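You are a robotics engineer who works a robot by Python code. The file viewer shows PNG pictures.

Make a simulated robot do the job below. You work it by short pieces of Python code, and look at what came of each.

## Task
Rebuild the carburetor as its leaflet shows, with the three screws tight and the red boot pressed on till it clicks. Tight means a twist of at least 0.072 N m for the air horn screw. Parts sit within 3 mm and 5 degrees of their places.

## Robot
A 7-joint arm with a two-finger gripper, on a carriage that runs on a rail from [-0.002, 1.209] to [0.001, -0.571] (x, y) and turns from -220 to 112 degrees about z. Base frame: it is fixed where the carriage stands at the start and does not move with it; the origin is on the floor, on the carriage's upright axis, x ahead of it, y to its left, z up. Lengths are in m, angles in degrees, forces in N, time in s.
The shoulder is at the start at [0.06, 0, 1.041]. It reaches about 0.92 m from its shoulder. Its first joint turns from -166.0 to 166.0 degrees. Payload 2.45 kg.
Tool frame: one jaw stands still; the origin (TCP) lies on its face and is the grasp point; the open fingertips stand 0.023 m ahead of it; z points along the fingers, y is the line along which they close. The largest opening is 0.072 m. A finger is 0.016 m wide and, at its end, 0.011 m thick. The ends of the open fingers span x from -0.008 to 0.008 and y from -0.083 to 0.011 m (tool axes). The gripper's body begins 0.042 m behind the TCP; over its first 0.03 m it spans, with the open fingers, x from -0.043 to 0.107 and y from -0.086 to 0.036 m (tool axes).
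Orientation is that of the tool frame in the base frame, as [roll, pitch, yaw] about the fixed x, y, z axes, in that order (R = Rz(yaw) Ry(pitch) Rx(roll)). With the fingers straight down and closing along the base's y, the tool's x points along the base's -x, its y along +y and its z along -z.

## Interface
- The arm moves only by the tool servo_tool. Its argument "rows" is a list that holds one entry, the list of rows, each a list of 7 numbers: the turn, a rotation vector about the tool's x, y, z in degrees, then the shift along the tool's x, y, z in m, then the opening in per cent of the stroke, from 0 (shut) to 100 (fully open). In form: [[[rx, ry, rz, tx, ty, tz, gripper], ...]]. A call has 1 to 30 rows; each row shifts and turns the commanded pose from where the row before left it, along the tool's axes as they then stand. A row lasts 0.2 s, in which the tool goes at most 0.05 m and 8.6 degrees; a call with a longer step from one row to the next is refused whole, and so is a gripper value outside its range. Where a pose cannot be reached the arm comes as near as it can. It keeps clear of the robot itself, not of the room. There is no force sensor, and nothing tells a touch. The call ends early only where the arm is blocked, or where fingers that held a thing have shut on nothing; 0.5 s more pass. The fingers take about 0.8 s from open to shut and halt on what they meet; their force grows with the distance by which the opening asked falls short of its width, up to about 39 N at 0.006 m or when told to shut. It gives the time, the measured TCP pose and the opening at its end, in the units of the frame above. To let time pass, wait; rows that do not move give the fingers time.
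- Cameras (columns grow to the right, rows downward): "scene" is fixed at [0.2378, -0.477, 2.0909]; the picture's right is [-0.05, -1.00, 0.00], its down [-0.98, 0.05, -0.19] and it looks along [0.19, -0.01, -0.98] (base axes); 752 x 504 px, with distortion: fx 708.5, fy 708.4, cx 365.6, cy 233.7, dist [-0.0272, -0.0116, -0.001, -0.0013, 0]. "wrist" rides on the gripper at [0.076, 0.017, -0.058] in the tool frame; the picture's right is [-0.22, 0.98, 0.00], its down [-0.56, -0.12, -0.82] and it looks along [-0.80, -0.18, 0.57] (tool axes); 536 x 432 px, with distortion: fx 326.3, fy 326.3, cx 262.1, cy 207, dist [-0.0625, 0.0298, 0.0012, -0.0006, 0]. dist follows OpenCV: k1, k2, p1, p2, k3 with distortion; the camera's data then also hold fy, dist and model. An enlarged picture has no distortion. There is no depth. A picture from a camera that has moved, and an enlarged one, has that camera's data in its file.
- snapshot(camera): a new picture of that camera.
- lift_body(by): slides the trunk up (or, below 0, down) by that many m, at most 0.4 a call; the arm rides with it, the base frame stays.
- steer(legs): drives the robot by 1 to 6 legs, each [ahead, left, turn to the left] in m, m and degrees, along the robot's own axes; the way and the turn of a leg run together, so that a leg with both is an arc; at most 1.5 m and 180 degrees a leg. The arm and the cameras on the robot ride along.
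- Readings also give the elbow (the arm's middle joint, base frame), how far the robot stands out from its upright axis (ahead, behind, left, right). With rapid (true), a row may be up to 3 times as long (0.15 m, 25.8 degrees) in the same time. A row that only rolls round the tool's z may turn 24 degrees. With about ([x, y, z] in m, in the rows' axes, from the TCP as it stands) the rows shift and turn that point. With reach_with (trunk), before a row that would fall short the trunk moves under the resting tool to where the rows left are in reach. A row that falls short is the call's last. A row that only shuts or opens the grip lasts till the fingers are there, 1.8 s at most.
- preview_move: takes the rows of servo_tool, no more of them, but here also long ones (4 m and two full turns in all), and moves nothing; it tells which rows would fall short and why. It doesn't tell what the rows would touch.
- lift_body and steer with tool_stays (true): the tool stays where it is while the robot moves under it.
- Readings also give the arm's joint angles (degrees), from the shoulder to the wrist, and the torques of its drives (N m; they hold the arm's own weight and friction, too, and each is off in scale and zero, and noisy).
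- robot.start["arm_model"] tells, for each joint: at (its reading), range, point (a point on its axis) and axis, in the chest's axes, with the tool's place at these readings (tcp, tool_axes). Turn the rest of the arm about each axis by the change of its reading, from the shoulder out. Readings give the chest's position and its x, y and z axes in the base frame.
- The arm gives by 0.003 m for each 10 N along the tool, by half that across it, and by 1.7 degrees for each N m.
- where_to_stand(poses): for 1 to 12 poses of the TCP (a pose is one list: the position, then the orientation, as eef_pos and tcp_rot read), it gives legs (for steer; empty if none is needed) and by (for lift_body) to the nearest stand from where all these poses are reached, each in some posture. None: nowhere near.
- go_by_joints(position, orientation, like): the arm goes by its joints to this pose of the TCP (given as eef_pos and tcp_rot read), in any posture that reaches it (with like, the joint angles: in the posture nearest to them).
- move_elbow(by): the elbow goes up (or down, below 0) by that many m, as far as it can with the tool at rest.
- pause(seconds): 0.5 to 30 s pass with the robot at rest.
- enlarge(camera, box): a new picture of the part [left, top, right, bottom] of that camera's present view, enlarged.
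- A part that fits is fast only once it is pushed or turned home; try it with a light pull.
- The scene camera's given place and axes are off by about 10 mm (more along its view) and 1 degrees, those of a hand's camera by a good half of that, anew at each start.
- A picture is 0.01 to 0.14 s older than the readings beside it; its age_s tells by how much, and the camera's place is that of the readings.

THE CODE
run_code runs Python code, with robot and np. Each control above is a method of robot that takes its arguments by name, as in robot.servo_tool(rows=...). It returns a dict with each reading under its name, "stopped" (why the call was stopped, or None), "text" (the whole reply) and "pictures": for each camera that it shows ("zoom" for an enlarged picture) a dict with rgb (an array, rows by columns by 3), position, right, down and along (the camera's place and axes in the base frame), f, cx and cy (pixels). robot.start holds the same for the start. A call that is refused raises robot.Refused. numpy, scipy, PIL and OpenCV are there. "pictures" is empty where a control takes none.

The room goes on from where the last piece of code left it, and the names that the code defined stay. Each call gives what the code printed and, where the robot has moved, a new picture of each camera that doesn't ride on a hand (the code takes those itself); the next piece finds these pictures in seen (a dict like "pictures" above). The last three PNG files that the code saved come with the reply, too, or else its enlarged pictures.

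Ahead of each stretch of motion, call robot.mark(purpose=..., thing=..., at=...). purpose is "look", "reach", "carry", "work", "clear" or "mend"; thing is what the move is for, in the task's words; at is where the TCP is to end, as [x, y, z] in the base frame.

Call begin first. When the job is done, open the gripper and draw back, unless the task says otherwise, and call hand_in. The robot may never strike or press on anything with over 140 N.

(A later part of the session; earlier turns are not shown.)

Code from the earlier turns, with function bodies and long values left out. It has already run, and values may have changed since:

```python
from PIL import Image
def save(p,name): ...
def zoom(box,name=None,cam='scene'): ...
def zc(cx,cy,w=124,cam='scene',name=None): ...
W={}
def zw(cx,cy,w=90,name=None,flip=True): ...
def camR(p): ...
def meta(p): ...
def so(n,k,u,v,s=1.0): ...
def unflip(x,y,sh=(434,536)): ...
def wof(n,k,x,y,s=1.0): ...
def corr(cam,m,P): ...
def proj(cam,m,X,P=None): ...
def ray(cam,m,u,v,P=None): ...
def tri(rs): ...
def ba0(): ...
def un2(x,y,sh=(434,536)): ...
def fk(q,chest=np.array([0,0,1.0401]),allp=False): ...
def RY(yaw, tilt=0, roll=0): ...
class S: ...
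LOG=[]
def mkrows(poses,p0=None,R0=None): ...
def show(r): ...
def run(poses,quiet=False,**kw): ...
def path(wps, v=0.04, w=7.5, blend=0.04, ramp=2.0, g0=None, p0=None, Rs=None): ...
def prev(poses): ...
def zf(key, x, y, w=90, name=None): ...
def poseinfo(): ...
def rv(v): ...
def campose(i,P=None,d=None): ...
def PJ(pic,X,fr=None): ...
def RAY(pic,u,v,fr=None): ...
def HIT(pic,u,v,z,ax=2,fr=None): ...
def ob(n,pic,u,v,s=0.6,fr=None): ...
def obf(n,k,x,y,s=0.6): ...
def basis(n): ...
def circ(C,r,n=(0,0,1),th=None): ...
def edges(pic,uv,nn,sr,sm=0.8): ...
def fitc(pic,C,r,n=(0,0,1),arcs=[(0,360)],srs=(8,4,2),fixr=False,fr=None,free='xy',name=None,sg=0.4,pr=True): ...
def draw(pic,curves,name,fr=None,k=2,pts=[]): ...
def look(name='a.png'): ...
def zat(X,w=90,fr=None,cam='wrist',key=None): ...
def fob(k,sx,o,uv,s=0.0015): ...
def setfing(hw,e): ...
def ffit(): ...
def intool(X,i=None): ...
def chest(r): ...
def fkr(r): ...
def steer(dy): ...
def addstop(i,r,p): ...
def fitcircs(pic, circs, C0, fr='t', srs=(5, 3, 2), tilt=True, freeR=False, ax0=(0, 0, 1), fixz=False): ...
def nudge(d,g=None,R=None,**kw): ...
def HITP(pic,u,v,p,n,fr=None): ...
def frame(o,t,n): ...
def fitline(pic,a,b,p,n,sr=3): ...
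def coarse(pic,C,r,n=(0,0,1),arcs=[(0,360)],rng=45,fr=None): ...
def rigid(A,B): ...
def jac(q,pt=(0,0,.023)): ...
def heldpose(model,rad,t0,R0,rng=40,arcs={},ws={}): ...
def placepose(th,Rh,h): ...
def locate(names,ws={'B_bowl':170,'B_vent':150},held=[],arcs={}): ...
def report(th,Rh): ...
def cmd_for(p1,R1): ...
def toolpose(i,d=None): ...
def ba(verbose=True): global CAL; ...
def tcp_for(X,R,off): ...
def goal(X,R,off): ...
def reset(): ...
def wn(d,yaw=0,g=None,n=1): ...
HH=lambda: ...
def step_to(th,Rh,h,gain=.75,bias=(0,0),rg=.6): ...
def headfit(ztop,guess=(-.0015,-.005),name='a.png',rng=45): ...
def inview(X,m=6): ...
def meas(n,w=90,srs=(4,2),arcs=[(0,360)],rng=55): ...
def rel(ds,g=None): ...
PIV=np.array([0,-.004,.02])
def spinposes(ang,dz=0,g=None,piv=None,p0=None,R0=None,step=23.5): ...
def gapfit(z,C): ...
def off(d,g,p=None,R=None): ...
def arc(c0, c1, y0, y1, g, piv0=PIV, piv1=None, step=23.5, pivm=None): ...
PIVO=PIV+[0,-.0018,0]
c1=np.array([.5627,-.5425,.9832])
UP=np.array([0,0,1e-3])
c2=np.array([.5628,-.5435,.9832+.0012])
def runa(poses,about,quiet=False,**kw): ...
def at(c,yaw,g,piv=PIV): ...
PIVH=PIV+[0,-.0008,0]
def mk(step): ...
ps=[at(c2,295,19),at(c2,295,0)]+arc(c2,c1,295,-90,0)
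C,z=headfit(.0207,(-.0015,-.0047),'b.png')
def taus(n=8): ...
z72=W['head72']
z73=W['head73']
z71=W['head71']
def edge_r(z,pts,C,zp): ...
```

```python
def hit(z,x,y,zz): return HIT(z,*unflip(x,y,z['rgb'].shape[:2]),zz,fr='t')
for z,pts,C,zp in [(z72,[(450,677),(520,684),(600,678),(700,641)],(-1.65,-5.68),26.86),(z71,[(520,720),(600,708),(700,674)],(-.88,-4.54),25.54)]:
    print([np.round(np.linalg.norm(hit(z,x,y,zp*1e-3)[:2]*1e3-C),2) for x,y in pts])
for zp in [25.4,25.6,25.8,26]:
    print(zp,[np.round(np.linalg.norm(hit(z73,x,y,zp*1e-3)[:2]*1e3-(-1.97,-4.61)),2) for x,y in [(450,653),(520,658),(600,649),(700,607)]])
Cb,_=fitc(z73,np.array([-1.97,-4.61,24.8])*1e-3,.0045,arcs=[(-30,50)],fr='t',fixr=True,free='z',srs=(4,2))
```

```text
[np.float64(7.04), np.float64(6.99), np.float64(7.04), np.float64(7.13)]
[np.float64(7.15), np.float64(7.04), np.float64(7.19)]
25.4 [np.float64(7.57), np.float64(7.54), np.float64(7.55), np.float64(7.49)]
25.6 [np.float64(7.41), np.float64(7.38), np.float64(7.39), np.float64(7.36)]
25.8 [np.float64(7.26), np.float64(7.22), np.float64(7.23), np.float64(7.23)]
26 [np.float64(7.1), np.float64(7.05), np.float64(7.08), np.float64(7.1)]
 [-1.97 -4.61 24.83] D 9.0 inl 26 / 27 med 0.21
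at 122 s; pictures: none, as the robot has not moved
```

```python
def windback(ca,cb,ya,yb,g=19):
    return [(S.p,S.R,g),at(ca+.4*UP,ya+8,g,PIVO)]+arc(ca+.4*UP,cb,ya+8,yb-8,g,PIVO,step=19)+[at(cb,yb,g,PIVH),at(cb,yb,g),at(cb,yb,0)]
c2=np.array([.5628,-.5435,.9832+.0005]);c1b=c1-.25*UP
run(windback(c1,c2,-90,295))
look(None);C,z=headfit(.0209,(-.0015,-.0047),'a.png')
run(arc(c2,c1b,295,-40,0))
look(None);C,z=headfit(.0209,(-.0015,-.0047),'b.png')
```

```text
t 127.8 pos [0.5571, -0.5446, 1.0028] rot [179.6, -0.1, -64.8] open 0.0085 | err mm [-2.1  0.6 -0.9] deg [-0.26  0.32  0.2 ] stopped None
   q [30.5, 36.4, 5.8, 90.0, -21.7, 63.1, -154.8] tau [1.96, -30.58, 0.31, -7.67, 0.11, 0.18, 0.03] chest [0.0011, -0.2978, 1.0411]
stop 74 vs cmd mm: fk [-1.   1.4 -0.7] read [-2.1  0.6 -0.9] cam [-2.4  0.1 -1.2] rot [-0.26  0.25  0.07]
 [-1.83 -4.71 20.9 ] D 5.66 inl 113 / 120 med 0.26
t 131.4 pos [0.5583, -0.545, 1.0038] rot [179.8, -0.2, -40.2] open 0.008 | err mm [-1.8  0.6  0.9] deg [-0.28 -0.02 -0.2 ] stopped None
   q [-13.6, 67.3, -85.0, 89.7, 34.9, 103.0, 114.4] tau [0.49, -30.05, -5.72, -3.83, 0.73, 0.64, 0.03] chest [0.0002, -0.2981, 1.0403]
stop 75 vs cmd mm: fk [-1.8 -0.1 -1.3] read [-1.8  0.6  0.9] cam [-2.1 -0.4 -0.3] rot [-0.22  0.07 -0.3 ]
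 [-1.7  -4.65 20.9 ] D 5.66 inl 106 / 120 med 0.38
at 131 s; pictures: scene, a.png, b.png
```

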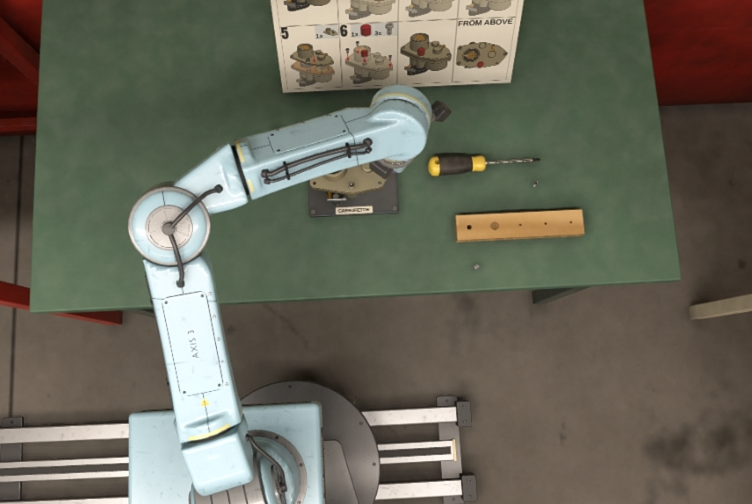

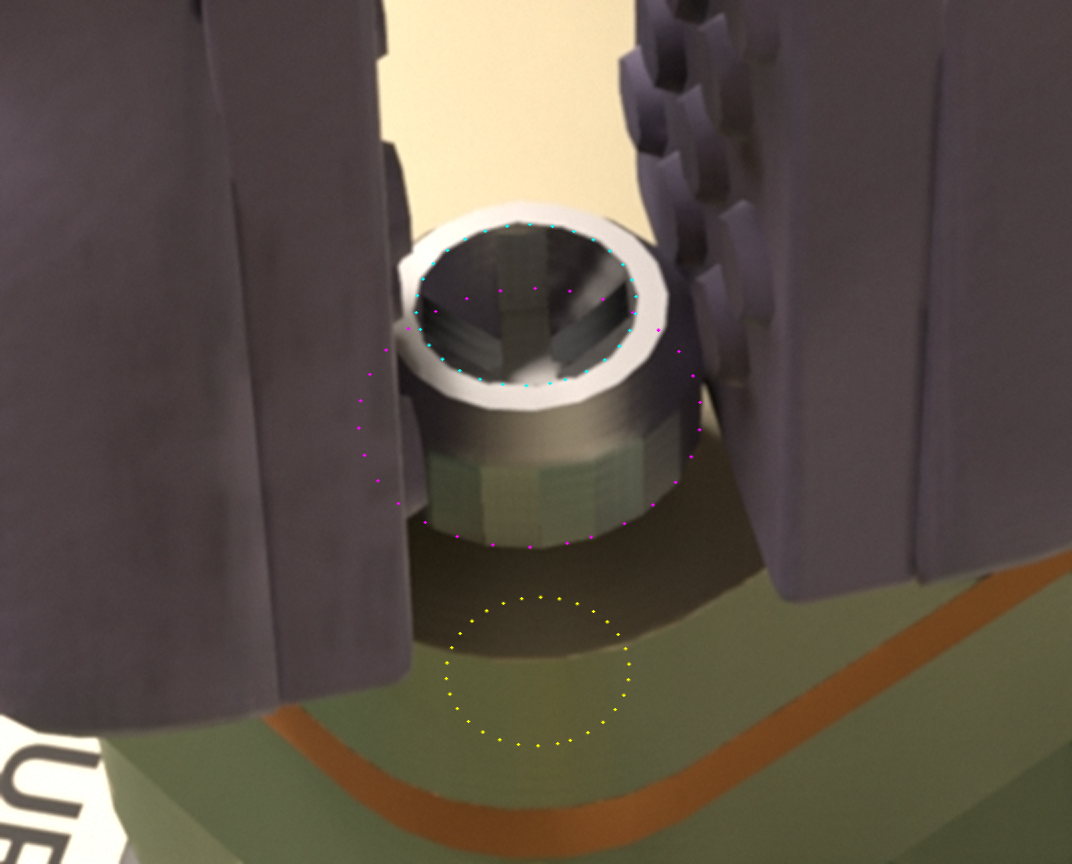

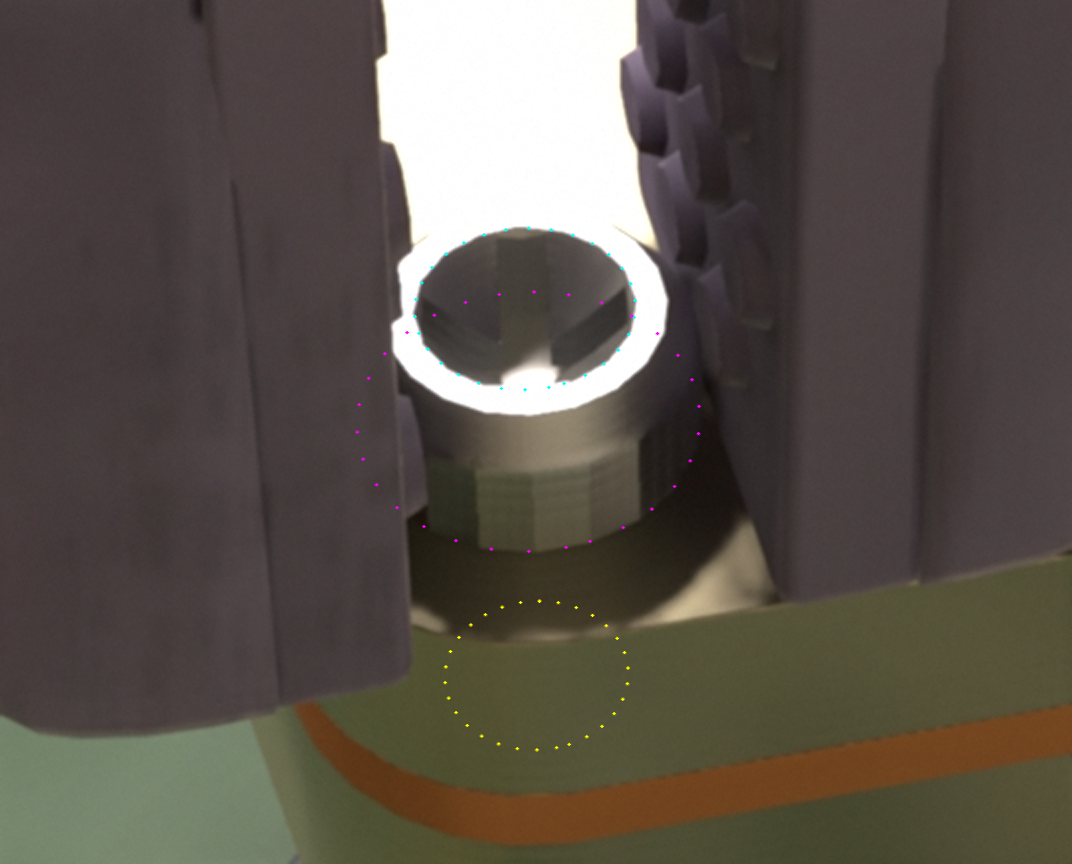

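```python
for zp in [25.2,25.4,25.6]:
    print(zp,[np.round(np.linalg.norm(hit(z,x,y,zp*1e-3)[:2]-C[:2])*1e3,2) for x,y in [(470,638),(520,642),(570,640)]])
Cb,_=fitc(z,C+[0,0,.0041],.0045,arcs=[(-30,50)],fr='t',fixr=True,free='z',srs=(4,2))
c2=np.array([.5628,-.5435,.9832+.0001]);c1c=np.array([.5627,-.5428,.9832-.0002])
ps=windback(c1b,c2,-40,295);ps[-1]=at(c2,295,6.5)
run(ps)
look(None);C,z=headfit(.0211,(-.0015,-.0047),'a.png')
run(arc(c2,c1c,295,145,6.5))
look(None);C,z=headfit(.0211,(-.0015,-.0047),'b.png')
```

```text
25.2 [np.float64(7.19), np.float64(7.2), np.float64(7.24)]
25.4 [np.float64(7.03), np.float64(7.04), np.float64(7.08)]
25.6 [np.float64(6.87), np.float64(6.88), np.float64(6.92)]
 [-1.7  -4.65 25.  ] D 9.0 inl 22 / 27 med 0.18
t 137.0 pos [0.5567, -0.5453, 1.0014] rot [179.4, 0.0, -64.8] open 0.008 | err mm [-2.5 -0.1 -1.9] deg [-0.25  0.54  0.2 ] stopped None
   q [30.9, 36.6, 6.4, 89.7, -22.5, 63.7, -154.6] tau [1.44, -30.5, 0.86, -9.24, 0.4, -0.2, 0.02] chest [0.0002, -0.2979, 1.0404]
stop 76 vs cmd mm: fk [-2.   0.5 -1. ] read [-2.5 -0.1 -1.9] cam [-1.6  0.8 -1.9] rot [-0.27  0.54  0.14]
 [-1.91 -4.73 21.1 ] D 5.66 inl 114 / 120 med 0.27
t 139.0 pos [0.562, -0.5392, 1.0015] rot [-179.9, -0.5, 144.9] open 0.008 | err mm [-3.   0.3 -1.5] deg [ 0.21  0.47 -0.1 ] stopped None
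   q [4.8, 41.0, -34.1, 89.2, 6.7, 68.4, -29.3] tau [1.36, -29.92, -2.61, -9.95, 0.5, -0.49, 0.0] chest [0.0004, -0.2986, 1.0399]
stop 77 vs cmd mm: fk [-2.6 -0.1 -2.4] read [-3.   0.3 -1.5] cam [-2.  -1.  -0.3] rot [ 0.15  0.45 -0.16]
 [-1.79 -4.75 21.1 ] D 5.66 inl 92 / 120 med 0.46
at 139 s; pictures: scene, a.png, b.png
```

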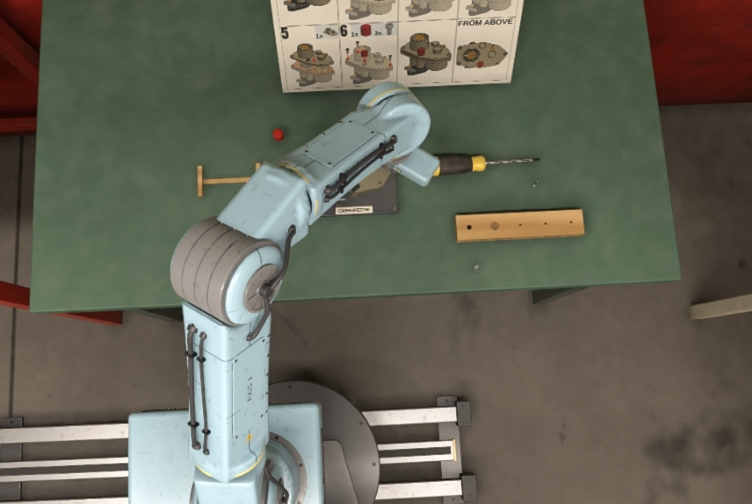

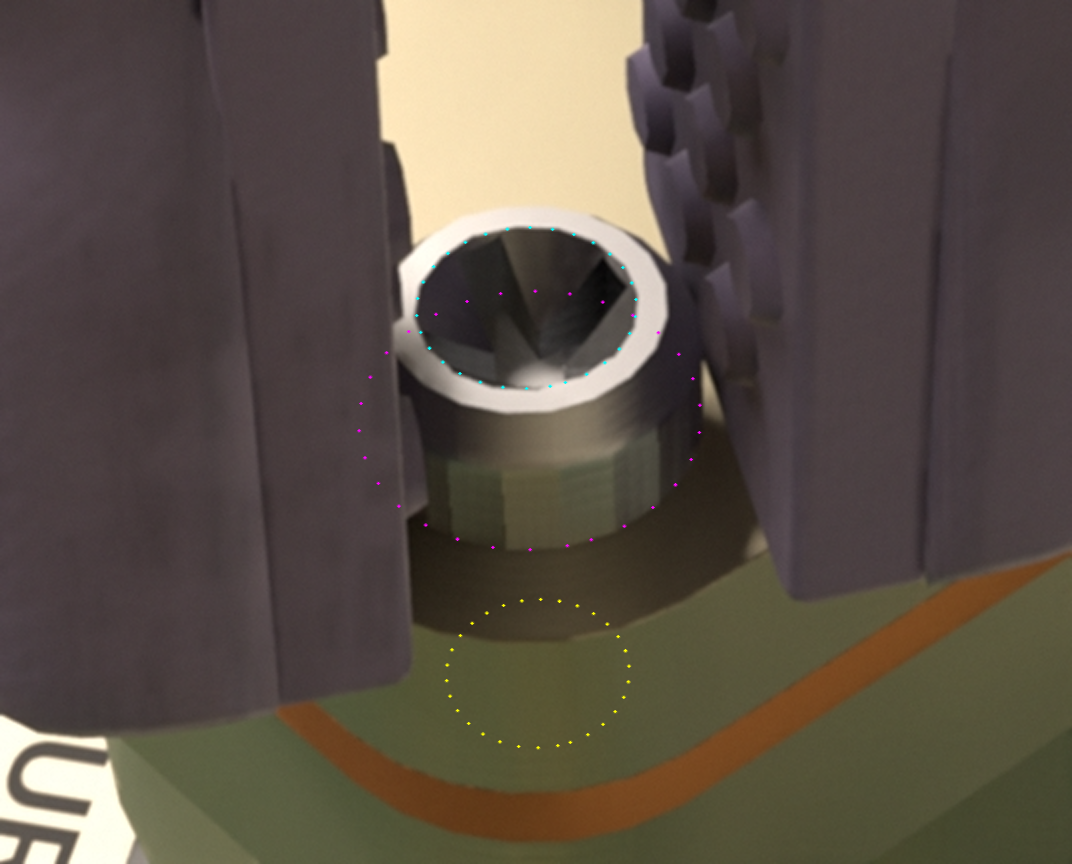

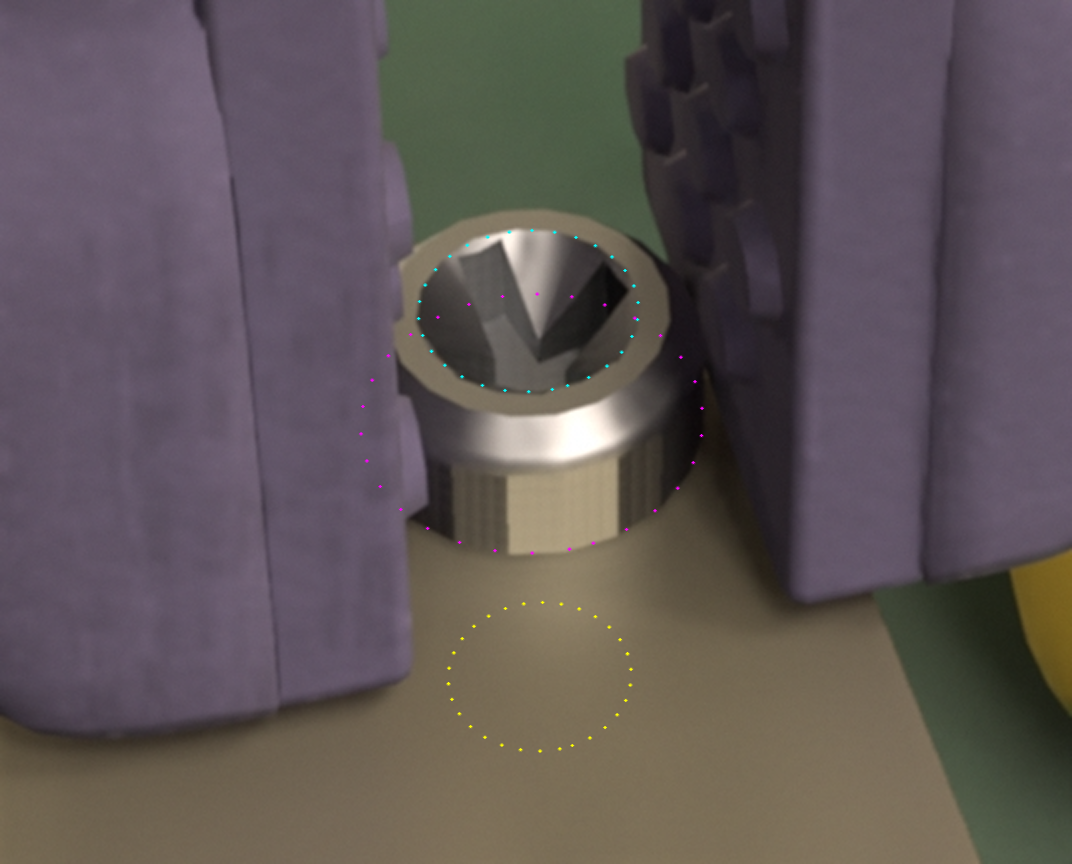

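```python
yaw=145
def t7(): return S.last['joint torques'][6]
for k in range(3):
    run(arc(c1c,c1c,yaw,yaw-22,6.5));yaw-=22
    if abs(t7())>.09: break
look(None);C,z=headfit(.0211,(-.0015,-.0047),'b.png')
```

```text
t 139.7 pos [0.5636, -0.5403, 1.0019] rot [-179.9, -0.1, 122.7] open 0.008 | err mm [-2.5  0.3 -1.1] deg [ 0.03  0.14 -0.3 ] stopped None
   q [1.0, 42.9, -41.0, 89.1, 11.6, 70.5, -12.1] tau [1.94, -30.31, -3.41, -8.4, 0.33, -0.45, 0.01] chest [0.0001, -0.2975, 1.0398]
t 140.5 pos [0.5646, -0.5414, 1.003] rot [-179.6, 0.1, 100.9] open 0.008 | err mm [-2.   0.6  0. ] deg [-0.17  0.37 -0.1 ] stopped None
   q [-2.0, 45.2, -46.9, 88.6, 15.1, 73.3, 5.6] tau [1.75, -29.87, -4.04, -9.2, 0.36, -0.4, -0.04] chest [0.0001, -0.2974, 1.0399]
t 141.3 pos [0.5652, -0.5427, 1.0028] rot [-179.6, 0.0, 79.2] open 0.0078 | err mm [-1.4  0.9 -0.2] deg [0.08 0.39 0.2 ] stopped None
   q [-4.4, 47.6, -52.6, 88.4, 18.8, 76.4, 22.8] tau [1.19, -29.22, -3.79, -8.26, 0.68, -0.16, 0.02] chest [0.0001, -0.2974, 1.0399]
stop 80 vs cmd mm: fk [-2.3  1.5 -0.8] read [-1.4  0.9 -0.2] cam [-1.6  0.2 -1. ] rot [0.07 0.31 0.14]
 [-1.13 -4.5  21.1 ] D 5.66 inl 106 / 120 med 0.31
at 141 s; pictures: scene, b.png
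```

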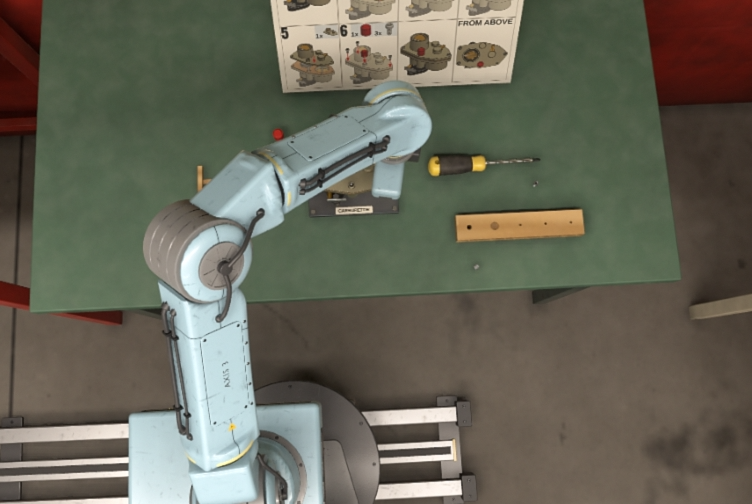

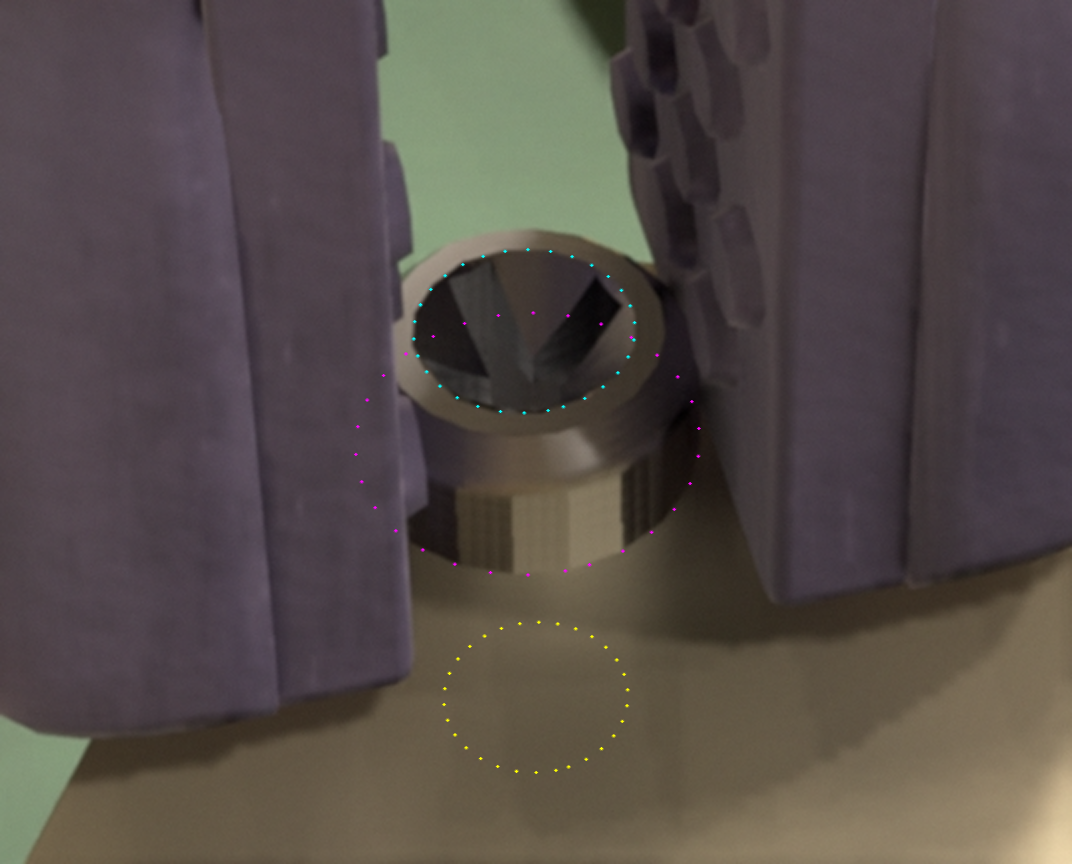

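```python
run(arc(c1c,c1c-.2*UP,yaw,yaw-22,6.5));yaw-=22
look(None);C,z=headfit(.0214,(-.0015,-.0047),'b.png')
```

```text
t 142.2 pos [0.5665, -0.545, 1.0028] rot [-179.6, 0.2, 56.6] open 0.0078 | err mm [ 0.4 -0.   0. ] deg [ 0.05  0.44 -0.4 ] stopped None
   q [-7.3, 51.2, -59.7, 88.3, 23.1, 80.7, 39.5] tau [1.76, -29.24, -5.03, -8.01, 0.66, -0.31, 0.05] chest [0.0017, -0.2976, 1.0412]
stop 81 vs cmd mm: fk [-0.1  1.8 -0.6] read [ 0.4 -0.   0. ] cam [-3.  -0.4 -1. ] rot [-0.02  0.43 -0.28]
 [-1.3  -4.56 21.4 ] D 5.66 inl 100 / 120 med 0.37
at 142 s; pictures: scene, b.png
```

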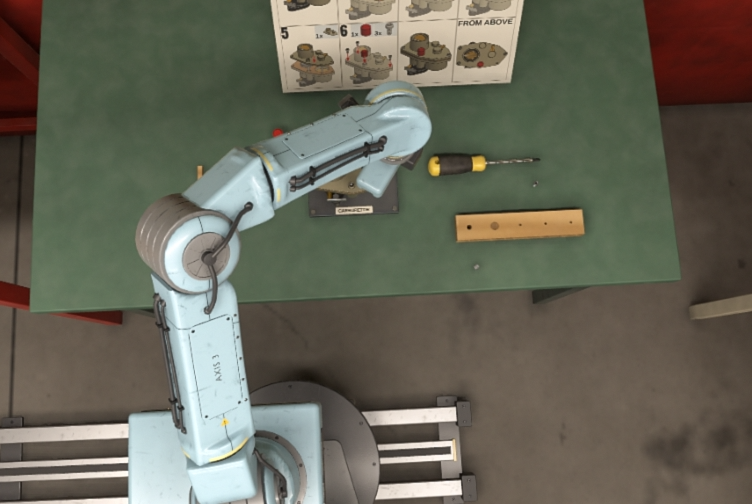

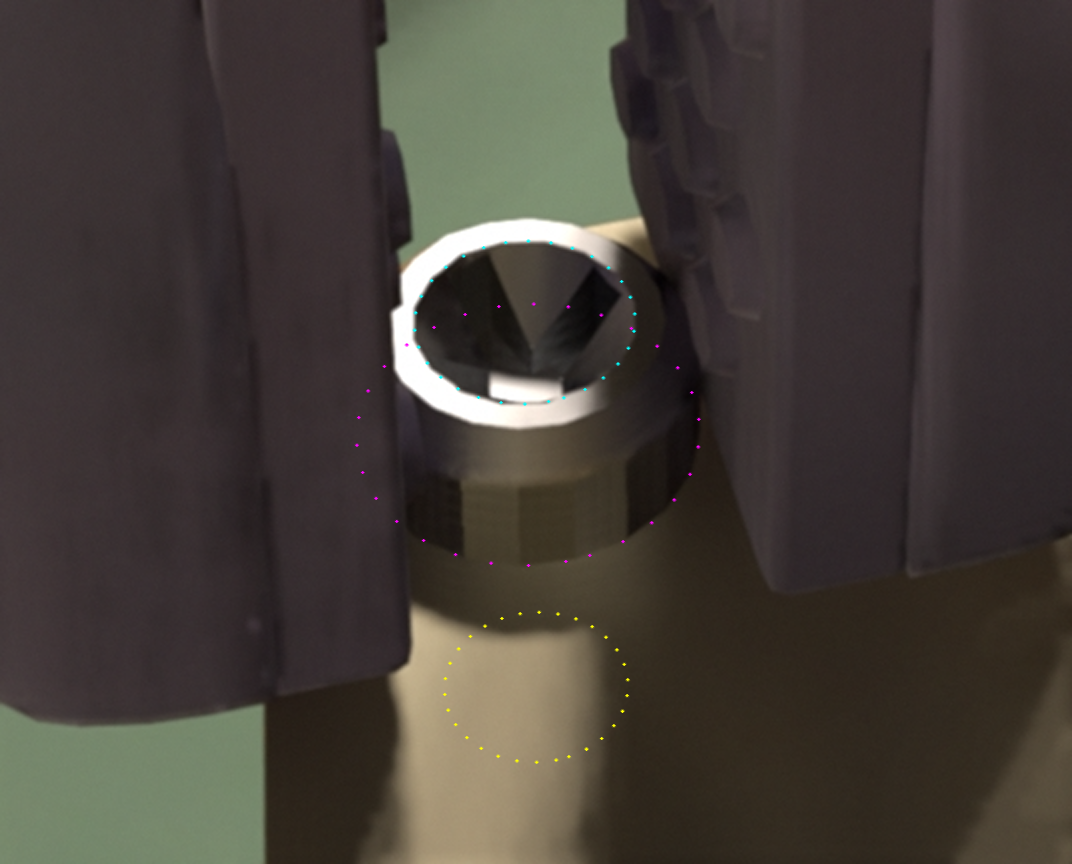

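```python
run(arc(c1c-.2*UP,c1c-.3*UP,yaw,yaw-23,6.5));yaw-=23
look(None);C,z=headfit(.0214,(-.0015,-.0047),'b.png')
print([robot.pause(seconds=.5)['joint torques'][6] for _ in range(3)])
```

```text
t 142.9 pos [0.5649, -0.5453, 1.0021] rot [-179.7, 0.3, 33.8] open 0.0086 | err mm [-0.   0.8 -0.6] deg [ 0.08  0.42 -0.2 ] stopped None
   q [-9.2, 54.3, -65.5, 88.5, 26.4, 85.0, 57.4] tau [1.73, -30.89, -5.46, -6.87, 0.7, -0.02, 0.01] chest [0.002, -0.2978, 1.0412]
stop 82 vs cmd mm: fk [-0.5  1.5 -0.6] read [-0.   0.8 -0.6] cam [-3.8 -1.1 -0.4] rot [ 0.16  0.41 -0.19]
 [-1.28 -4.52 21.4 ] D 5.66 inl 91 / 120 med 0.43
[0.03, 0.03, -0.01]
at 144 s; pictures: scene, b.png
```

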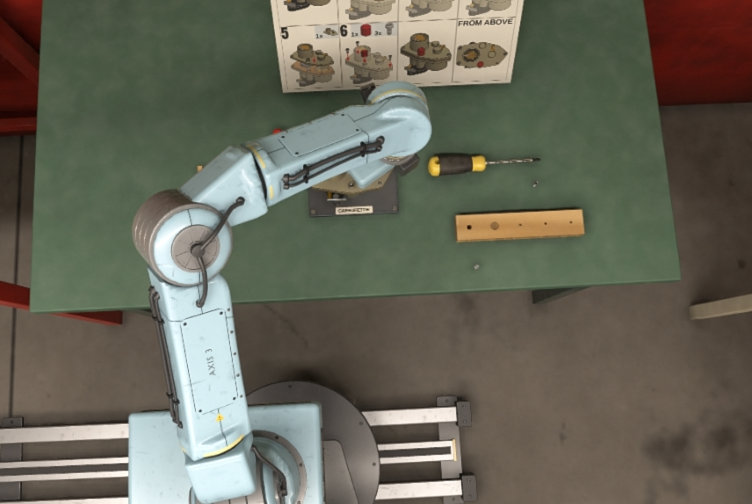

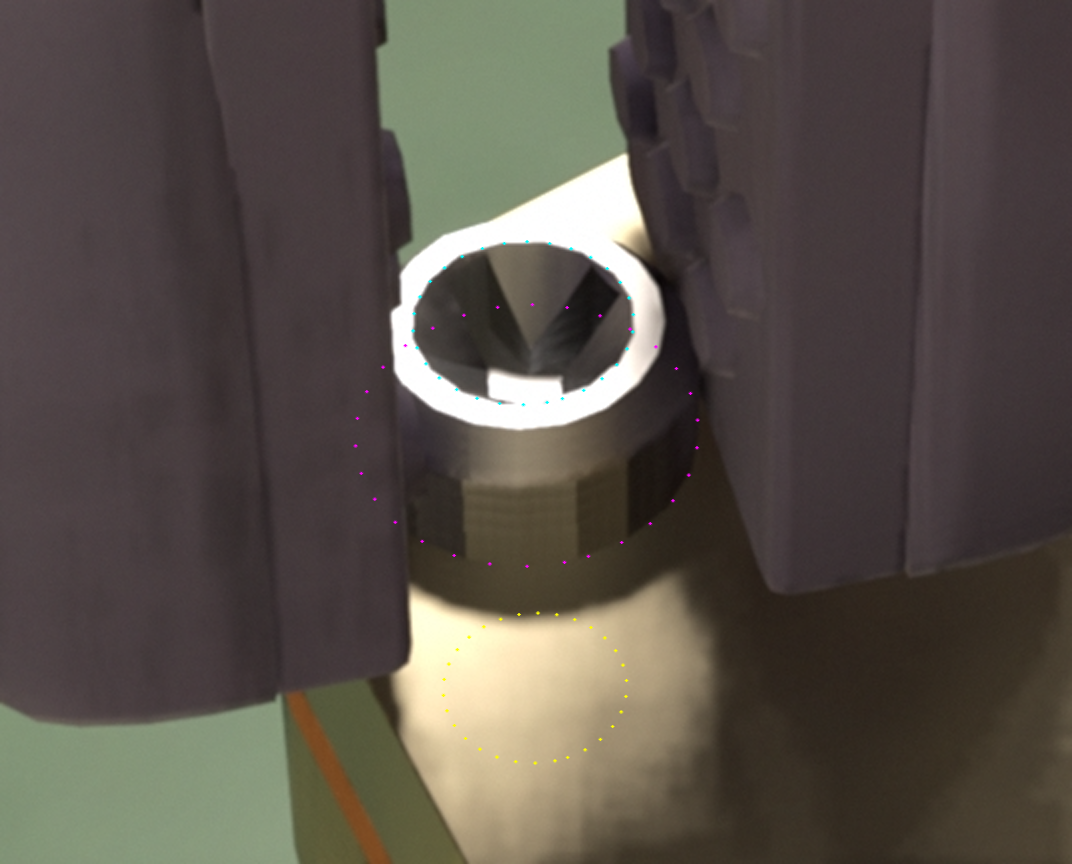

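```python
cc=np.array([.5627,-.5425,.9832-.0005])
for k in range(2):
    run(arc(c1c-.3*UP if k==0 else cc,cc,yaw,yaw-45,6.5));yaw-=45
    if abs(t7())>.09: break
look(None);C,z=headfit(.0214,(-.0015,-.0047),'b.png');print(yaw)
```

```text
t 145.4 pos [0.5603, -0.5457, 1.0032] rot [-179.9, 0.2, -11.0] open 0.0086 | err mm [-1.6  0.7  0.5] deg [ 0.14  0.18 -0.  ] stopped None
   q [-12.3, 61.8, -77.3, 89.1, 32.2, 95.2, 91.9] tau [1.97, -30.03, -5.5, -4.31, 0.35, -0.07, -0.02] chest [0.0019, -0.2978, 1.0417]
t 146.5 pos [0.5571, -0.5443, 1.0025] rot [179.9, 0.2, -56.2] open 0.0073 | err mm [-2.3  0.4 -0.2] deg [ 0.11  0.19 -0.2 ] stopped None
   q [-13.8, 69.9, -88.3, 89.8, 35.3, 107.6, 126.8] tau [1.6, -30.65, -6.59, -3.38, 0.32, 0.23, -0.01] chest [0.002, -0.298, 1.0413]
stop 84 vs cmd mm: fk [-0.3  0.3 -0.1] read [-2.3  0.4 -0.2] cam [-2.3 -1.2 -0.3] rot [ 0.08  0.26 -0.2 ]
 [-1.   -4.51 21.4 ] D 5.66 inl 91 / 120 med 0.44
-56
at 146 s; pictures: scene, b.png
```

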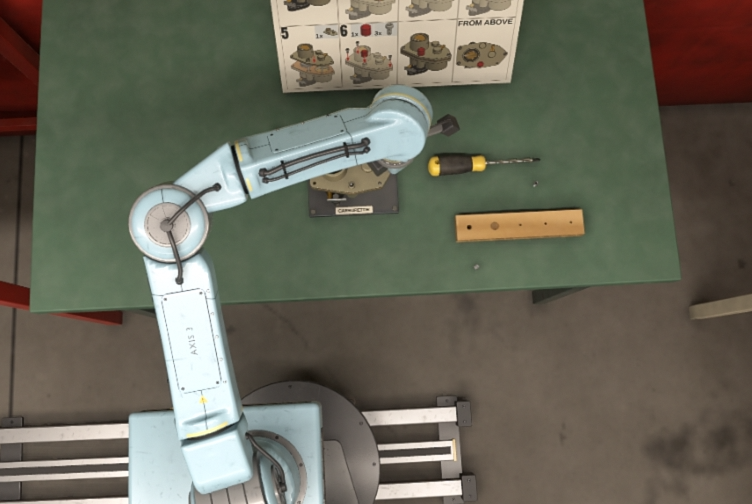

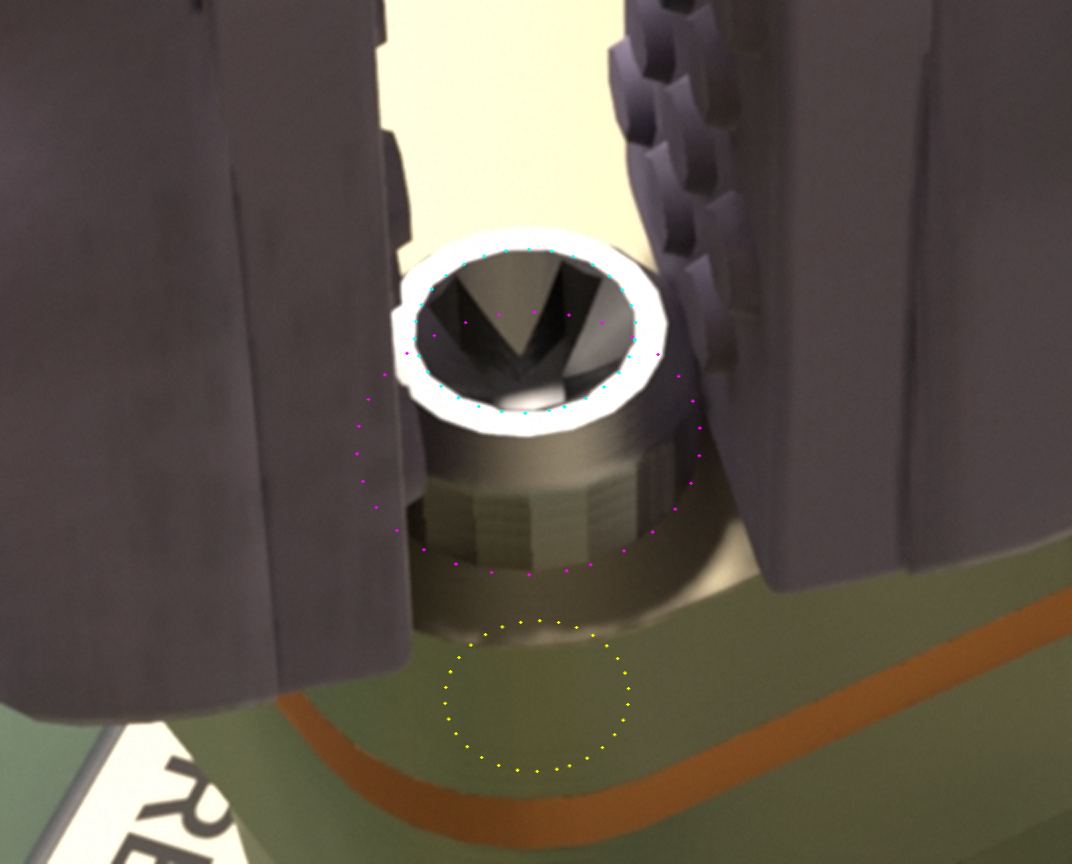

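```python
run([(S.p,S.R,0)]+arc(cc,cc-.2*UP,yaw,yaw-32,0,step=12));yaw-=32
look(None);C,z=headfit(.0216,(-.0012,-.0045),'b.png');print(yaw)
```

```text
t 147.9 pos [0.5552, -0.5421, 1.0026] rot [179.7, -0.1, -87.8] open 0.008 | err mm [-3.5  0.5  0.1] deg [-0.11  0.3   0.2 ] stopped None
   q [-14.0, 75.3, -95.1, 90.2, 36.0, 116.5, 151.8] tau [0.78, -31.16, -6.74, -1.6, 0.55, 0.33, 0.06] chest [0.0021, -0.2979, 1.0412]
stop 85 vs cmd mm: fk [-0.3 -0.1  0.7] read [-3.5  0.5  0.1] cam [-1.5 -1.4 -0.3] rot [-0.07  0.29  0.15]
 [-1.2  -4.51 21.6 ] D 5.66 inl 83 / 120 med 0.28
-88
at 148 s; pictures: scene, b.png
```

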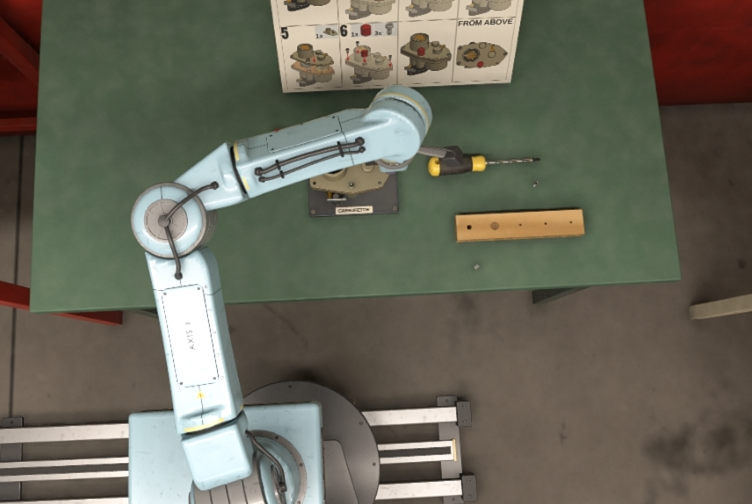

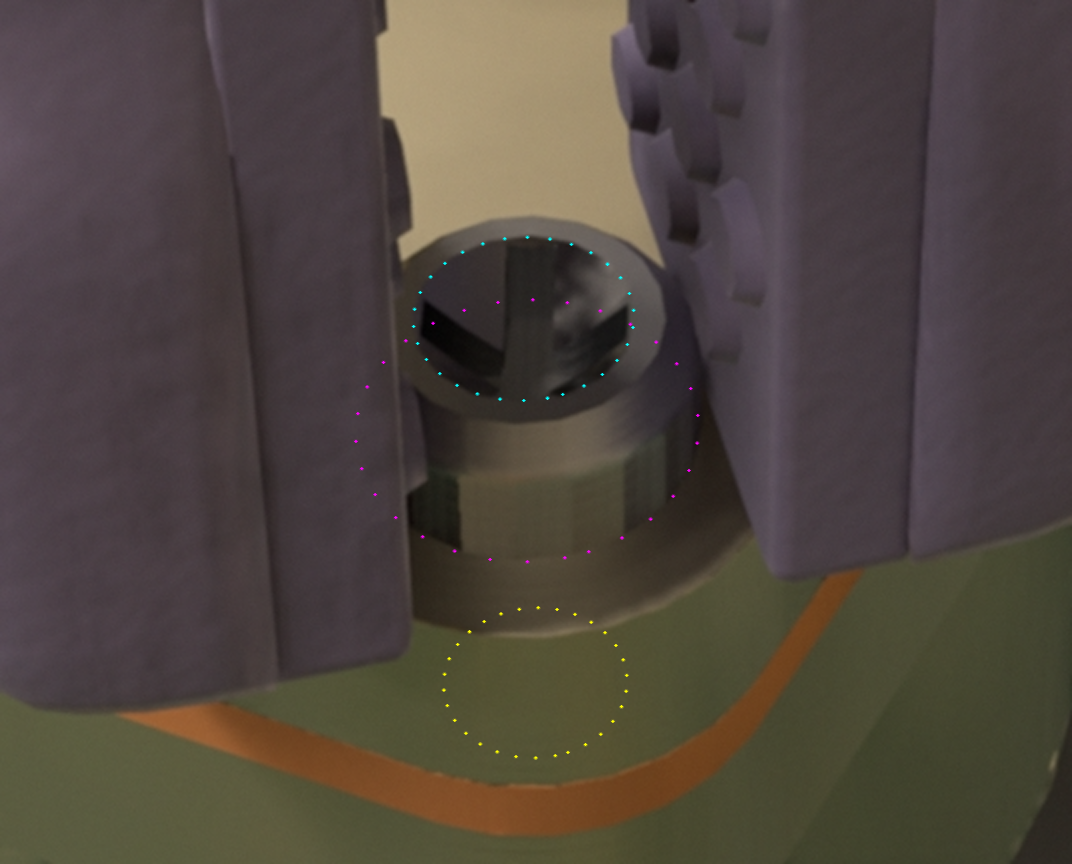

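```python
def force(r,r0):
    J=jac(r['joint angles']);dt=np.array(r['joint torques'])-r0['joint torques'];w=1/np.array([.6,.6,.5,.5,.15,.2,.05])
    F=np.linalg.lstsq(J[:3].T*w[:,None],dt*w,rcond=None)[0];return np.round(F,1)
robot.mark(purpose='work',thing='first screw',at=[float(v) for v in S.p+8*UP])
r0=S.last;p0=S.p.copy()
run([(p0+2*UP,S.R,0),(p0+4*UP,S.R,0)]);print(force(S.last,r0))
look(None);C,z=headfit(.0216,(-.0012,-.0045),'a.png')
```

```text
t 148.4 pos [0.5552, -0.5421, 1.0026] rot [179.5, 0.0, -87.8] open 0.008 | err mm [-3.5  0.5 -3.9] deg [-0.02  0.5   0.2 ] stopped None
   q [-14.0, 75.2, -95.0, 90.2, 35.9, 116.6, 151.8] tau [1.23, -36.89, -8.69, -3.36, 0.5, 0.25, -0.02] chest [0.0012, -0.298, 1.0394]
[ 0.4 -0.   9.9]
stop 86 vs cmd mm: fk [-1.2  0.4 -5.2] read [-3.5  0.5 -3.9] cam [-1.4 -1.3 -4.1] rot [0.03 0.39 0.16]
 [-1.17 -4.48 21.6 ] D 5.66 inl 87 / 120 med 0.28
at 148 s; pictures: scene, a.png
```

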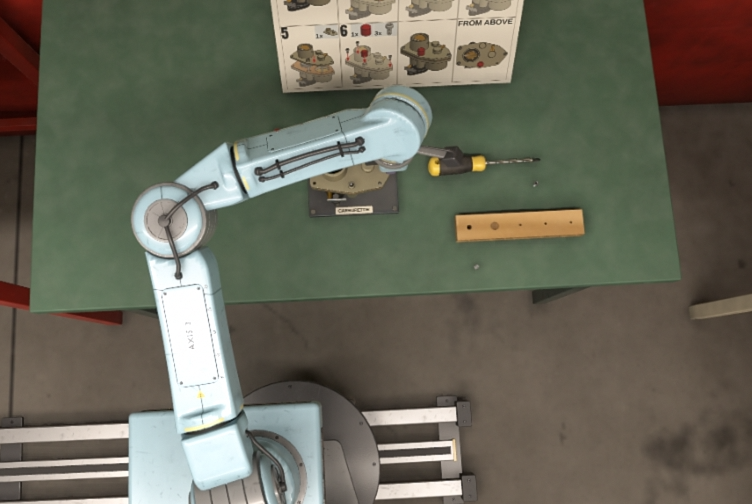

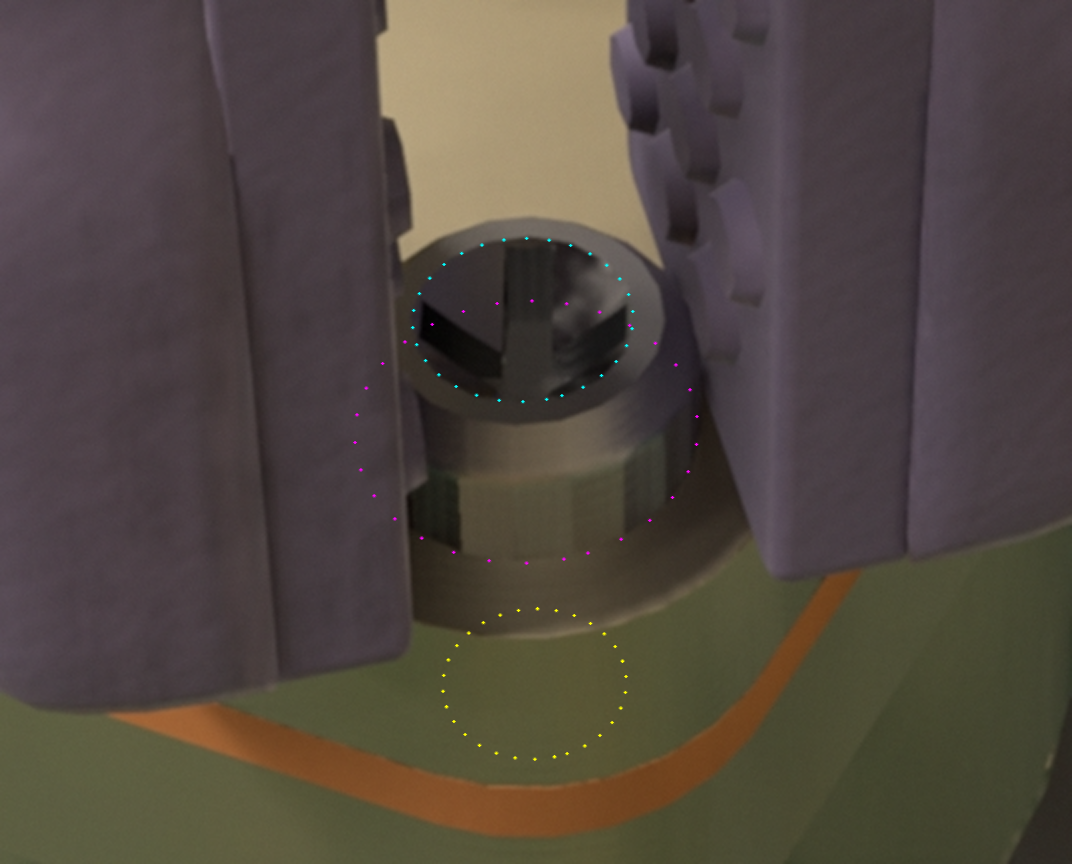

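```python
run([(p0+7*UP,S.R,0),(p0+10*UP,S.R,0)]);print(force(S.last,r0))
look(None);C,z=headfit(.0216,(-.0012,-.0045),'a.png')
```

```text
t 149.3 pos [0.559, -0.5431, 1.0127] rot [179.8, -0.1, -88.2] open 0.0 | err mm [ 0.3 -0.5  0.2] deg [-0.11  0.2  -0.2 ] stopped stopped in row 2: the held thing left the tool; the commanded pose is now the measured one
   q [-13.9, 74.3, -95.4, 89.6, 34.8, 117.2, 152.2] tau [1.67, -30.92, -6.96, -1.84, 0.41, 0.09, 0.04] chest [0.001, -0.2978, 1.0397]
time: 149.3
eef_pos: [0.559, -0.5431, 1.0127]
tcp_rot: [179.8, -0.1, -88.2]
opening: 0.0
joint angles: [-13.9, 74.3, -95.4, 89.6, 34.8, 117.2, 152.2]
joint torques: [1.67, -30.92, -6.96, -1.84, 0.41, 0.09, 0.04]
elbow: [0.4456, -0.2391, 1.1536]
joints allow a turn about the tool's z of: [50.0, -360.0]
trunk travel left (down, up): [-0.524, 0.066]
robot x, y, heading: [0.0011, -0.2951, 0.2]
stands out: [0.633, 0.228, 1.718, 0.484]
chest position: [0.001, -0.2978, 1.0397]
chest axes: [[1.0, 0.0077, 0.0], [-0.0077, 1.0, 0.0], [0.0, 0.0, 1.0]]
stopped in row 2: the held thing left the tool; the commanded pose is now the measured one
Traceback (most recent call last):
  File "code116", line 1, in <module>
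    run([(p0+7*UP,S.R,0),(p0+10*UP,S.R,0)]);print(force(S.last,r0))
    ~~~^^^^^^^^^^^^^^^^^^^^^^^^^^^^^^^^^^^^
  File "code12", line 23, in run
    if r['stopped']: print(r['text']); raise RuntimeError('stopped')
                                       ^^^^^^^^^^^^^^^^^^^^^^^^^^^^^
RuntimeError: stopped
at 149 s; pictures: scene
```

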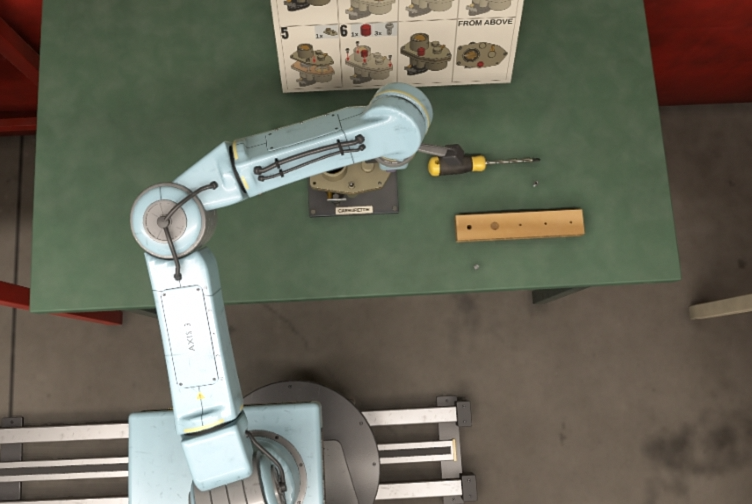

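```python
r=S.last
print(r['eef_pos'],r['tcp_rot'],S.p)
look('a.png')
C,z=headfit(.0316,(-.002,-.001),'b.png')
zs=zat([.59,-.72,.87],200,cam='scene');Image.fromarray(zs['rgb']).resize((1504,1008),Image.BICUBIC).save('c.png')
```

```text
[0.559, -0.5431, 1.0127] [179.8, -0.1, -88.2] [ 0.5587 -0.5426  1.0125]
stop 87 vs cmd mm: fk [-1.4  0.1 -0.8] read [ 0.3 -0.5  0.2] cam [-1.2  1.7  0.1] rot [-0.08  0.17 -0.27]
 [-2.07  0.59 31.6 ] D 5.66 inl 22 / 120 med 0.66
at 149 s; pictures: a.png, b.png, c.png
```

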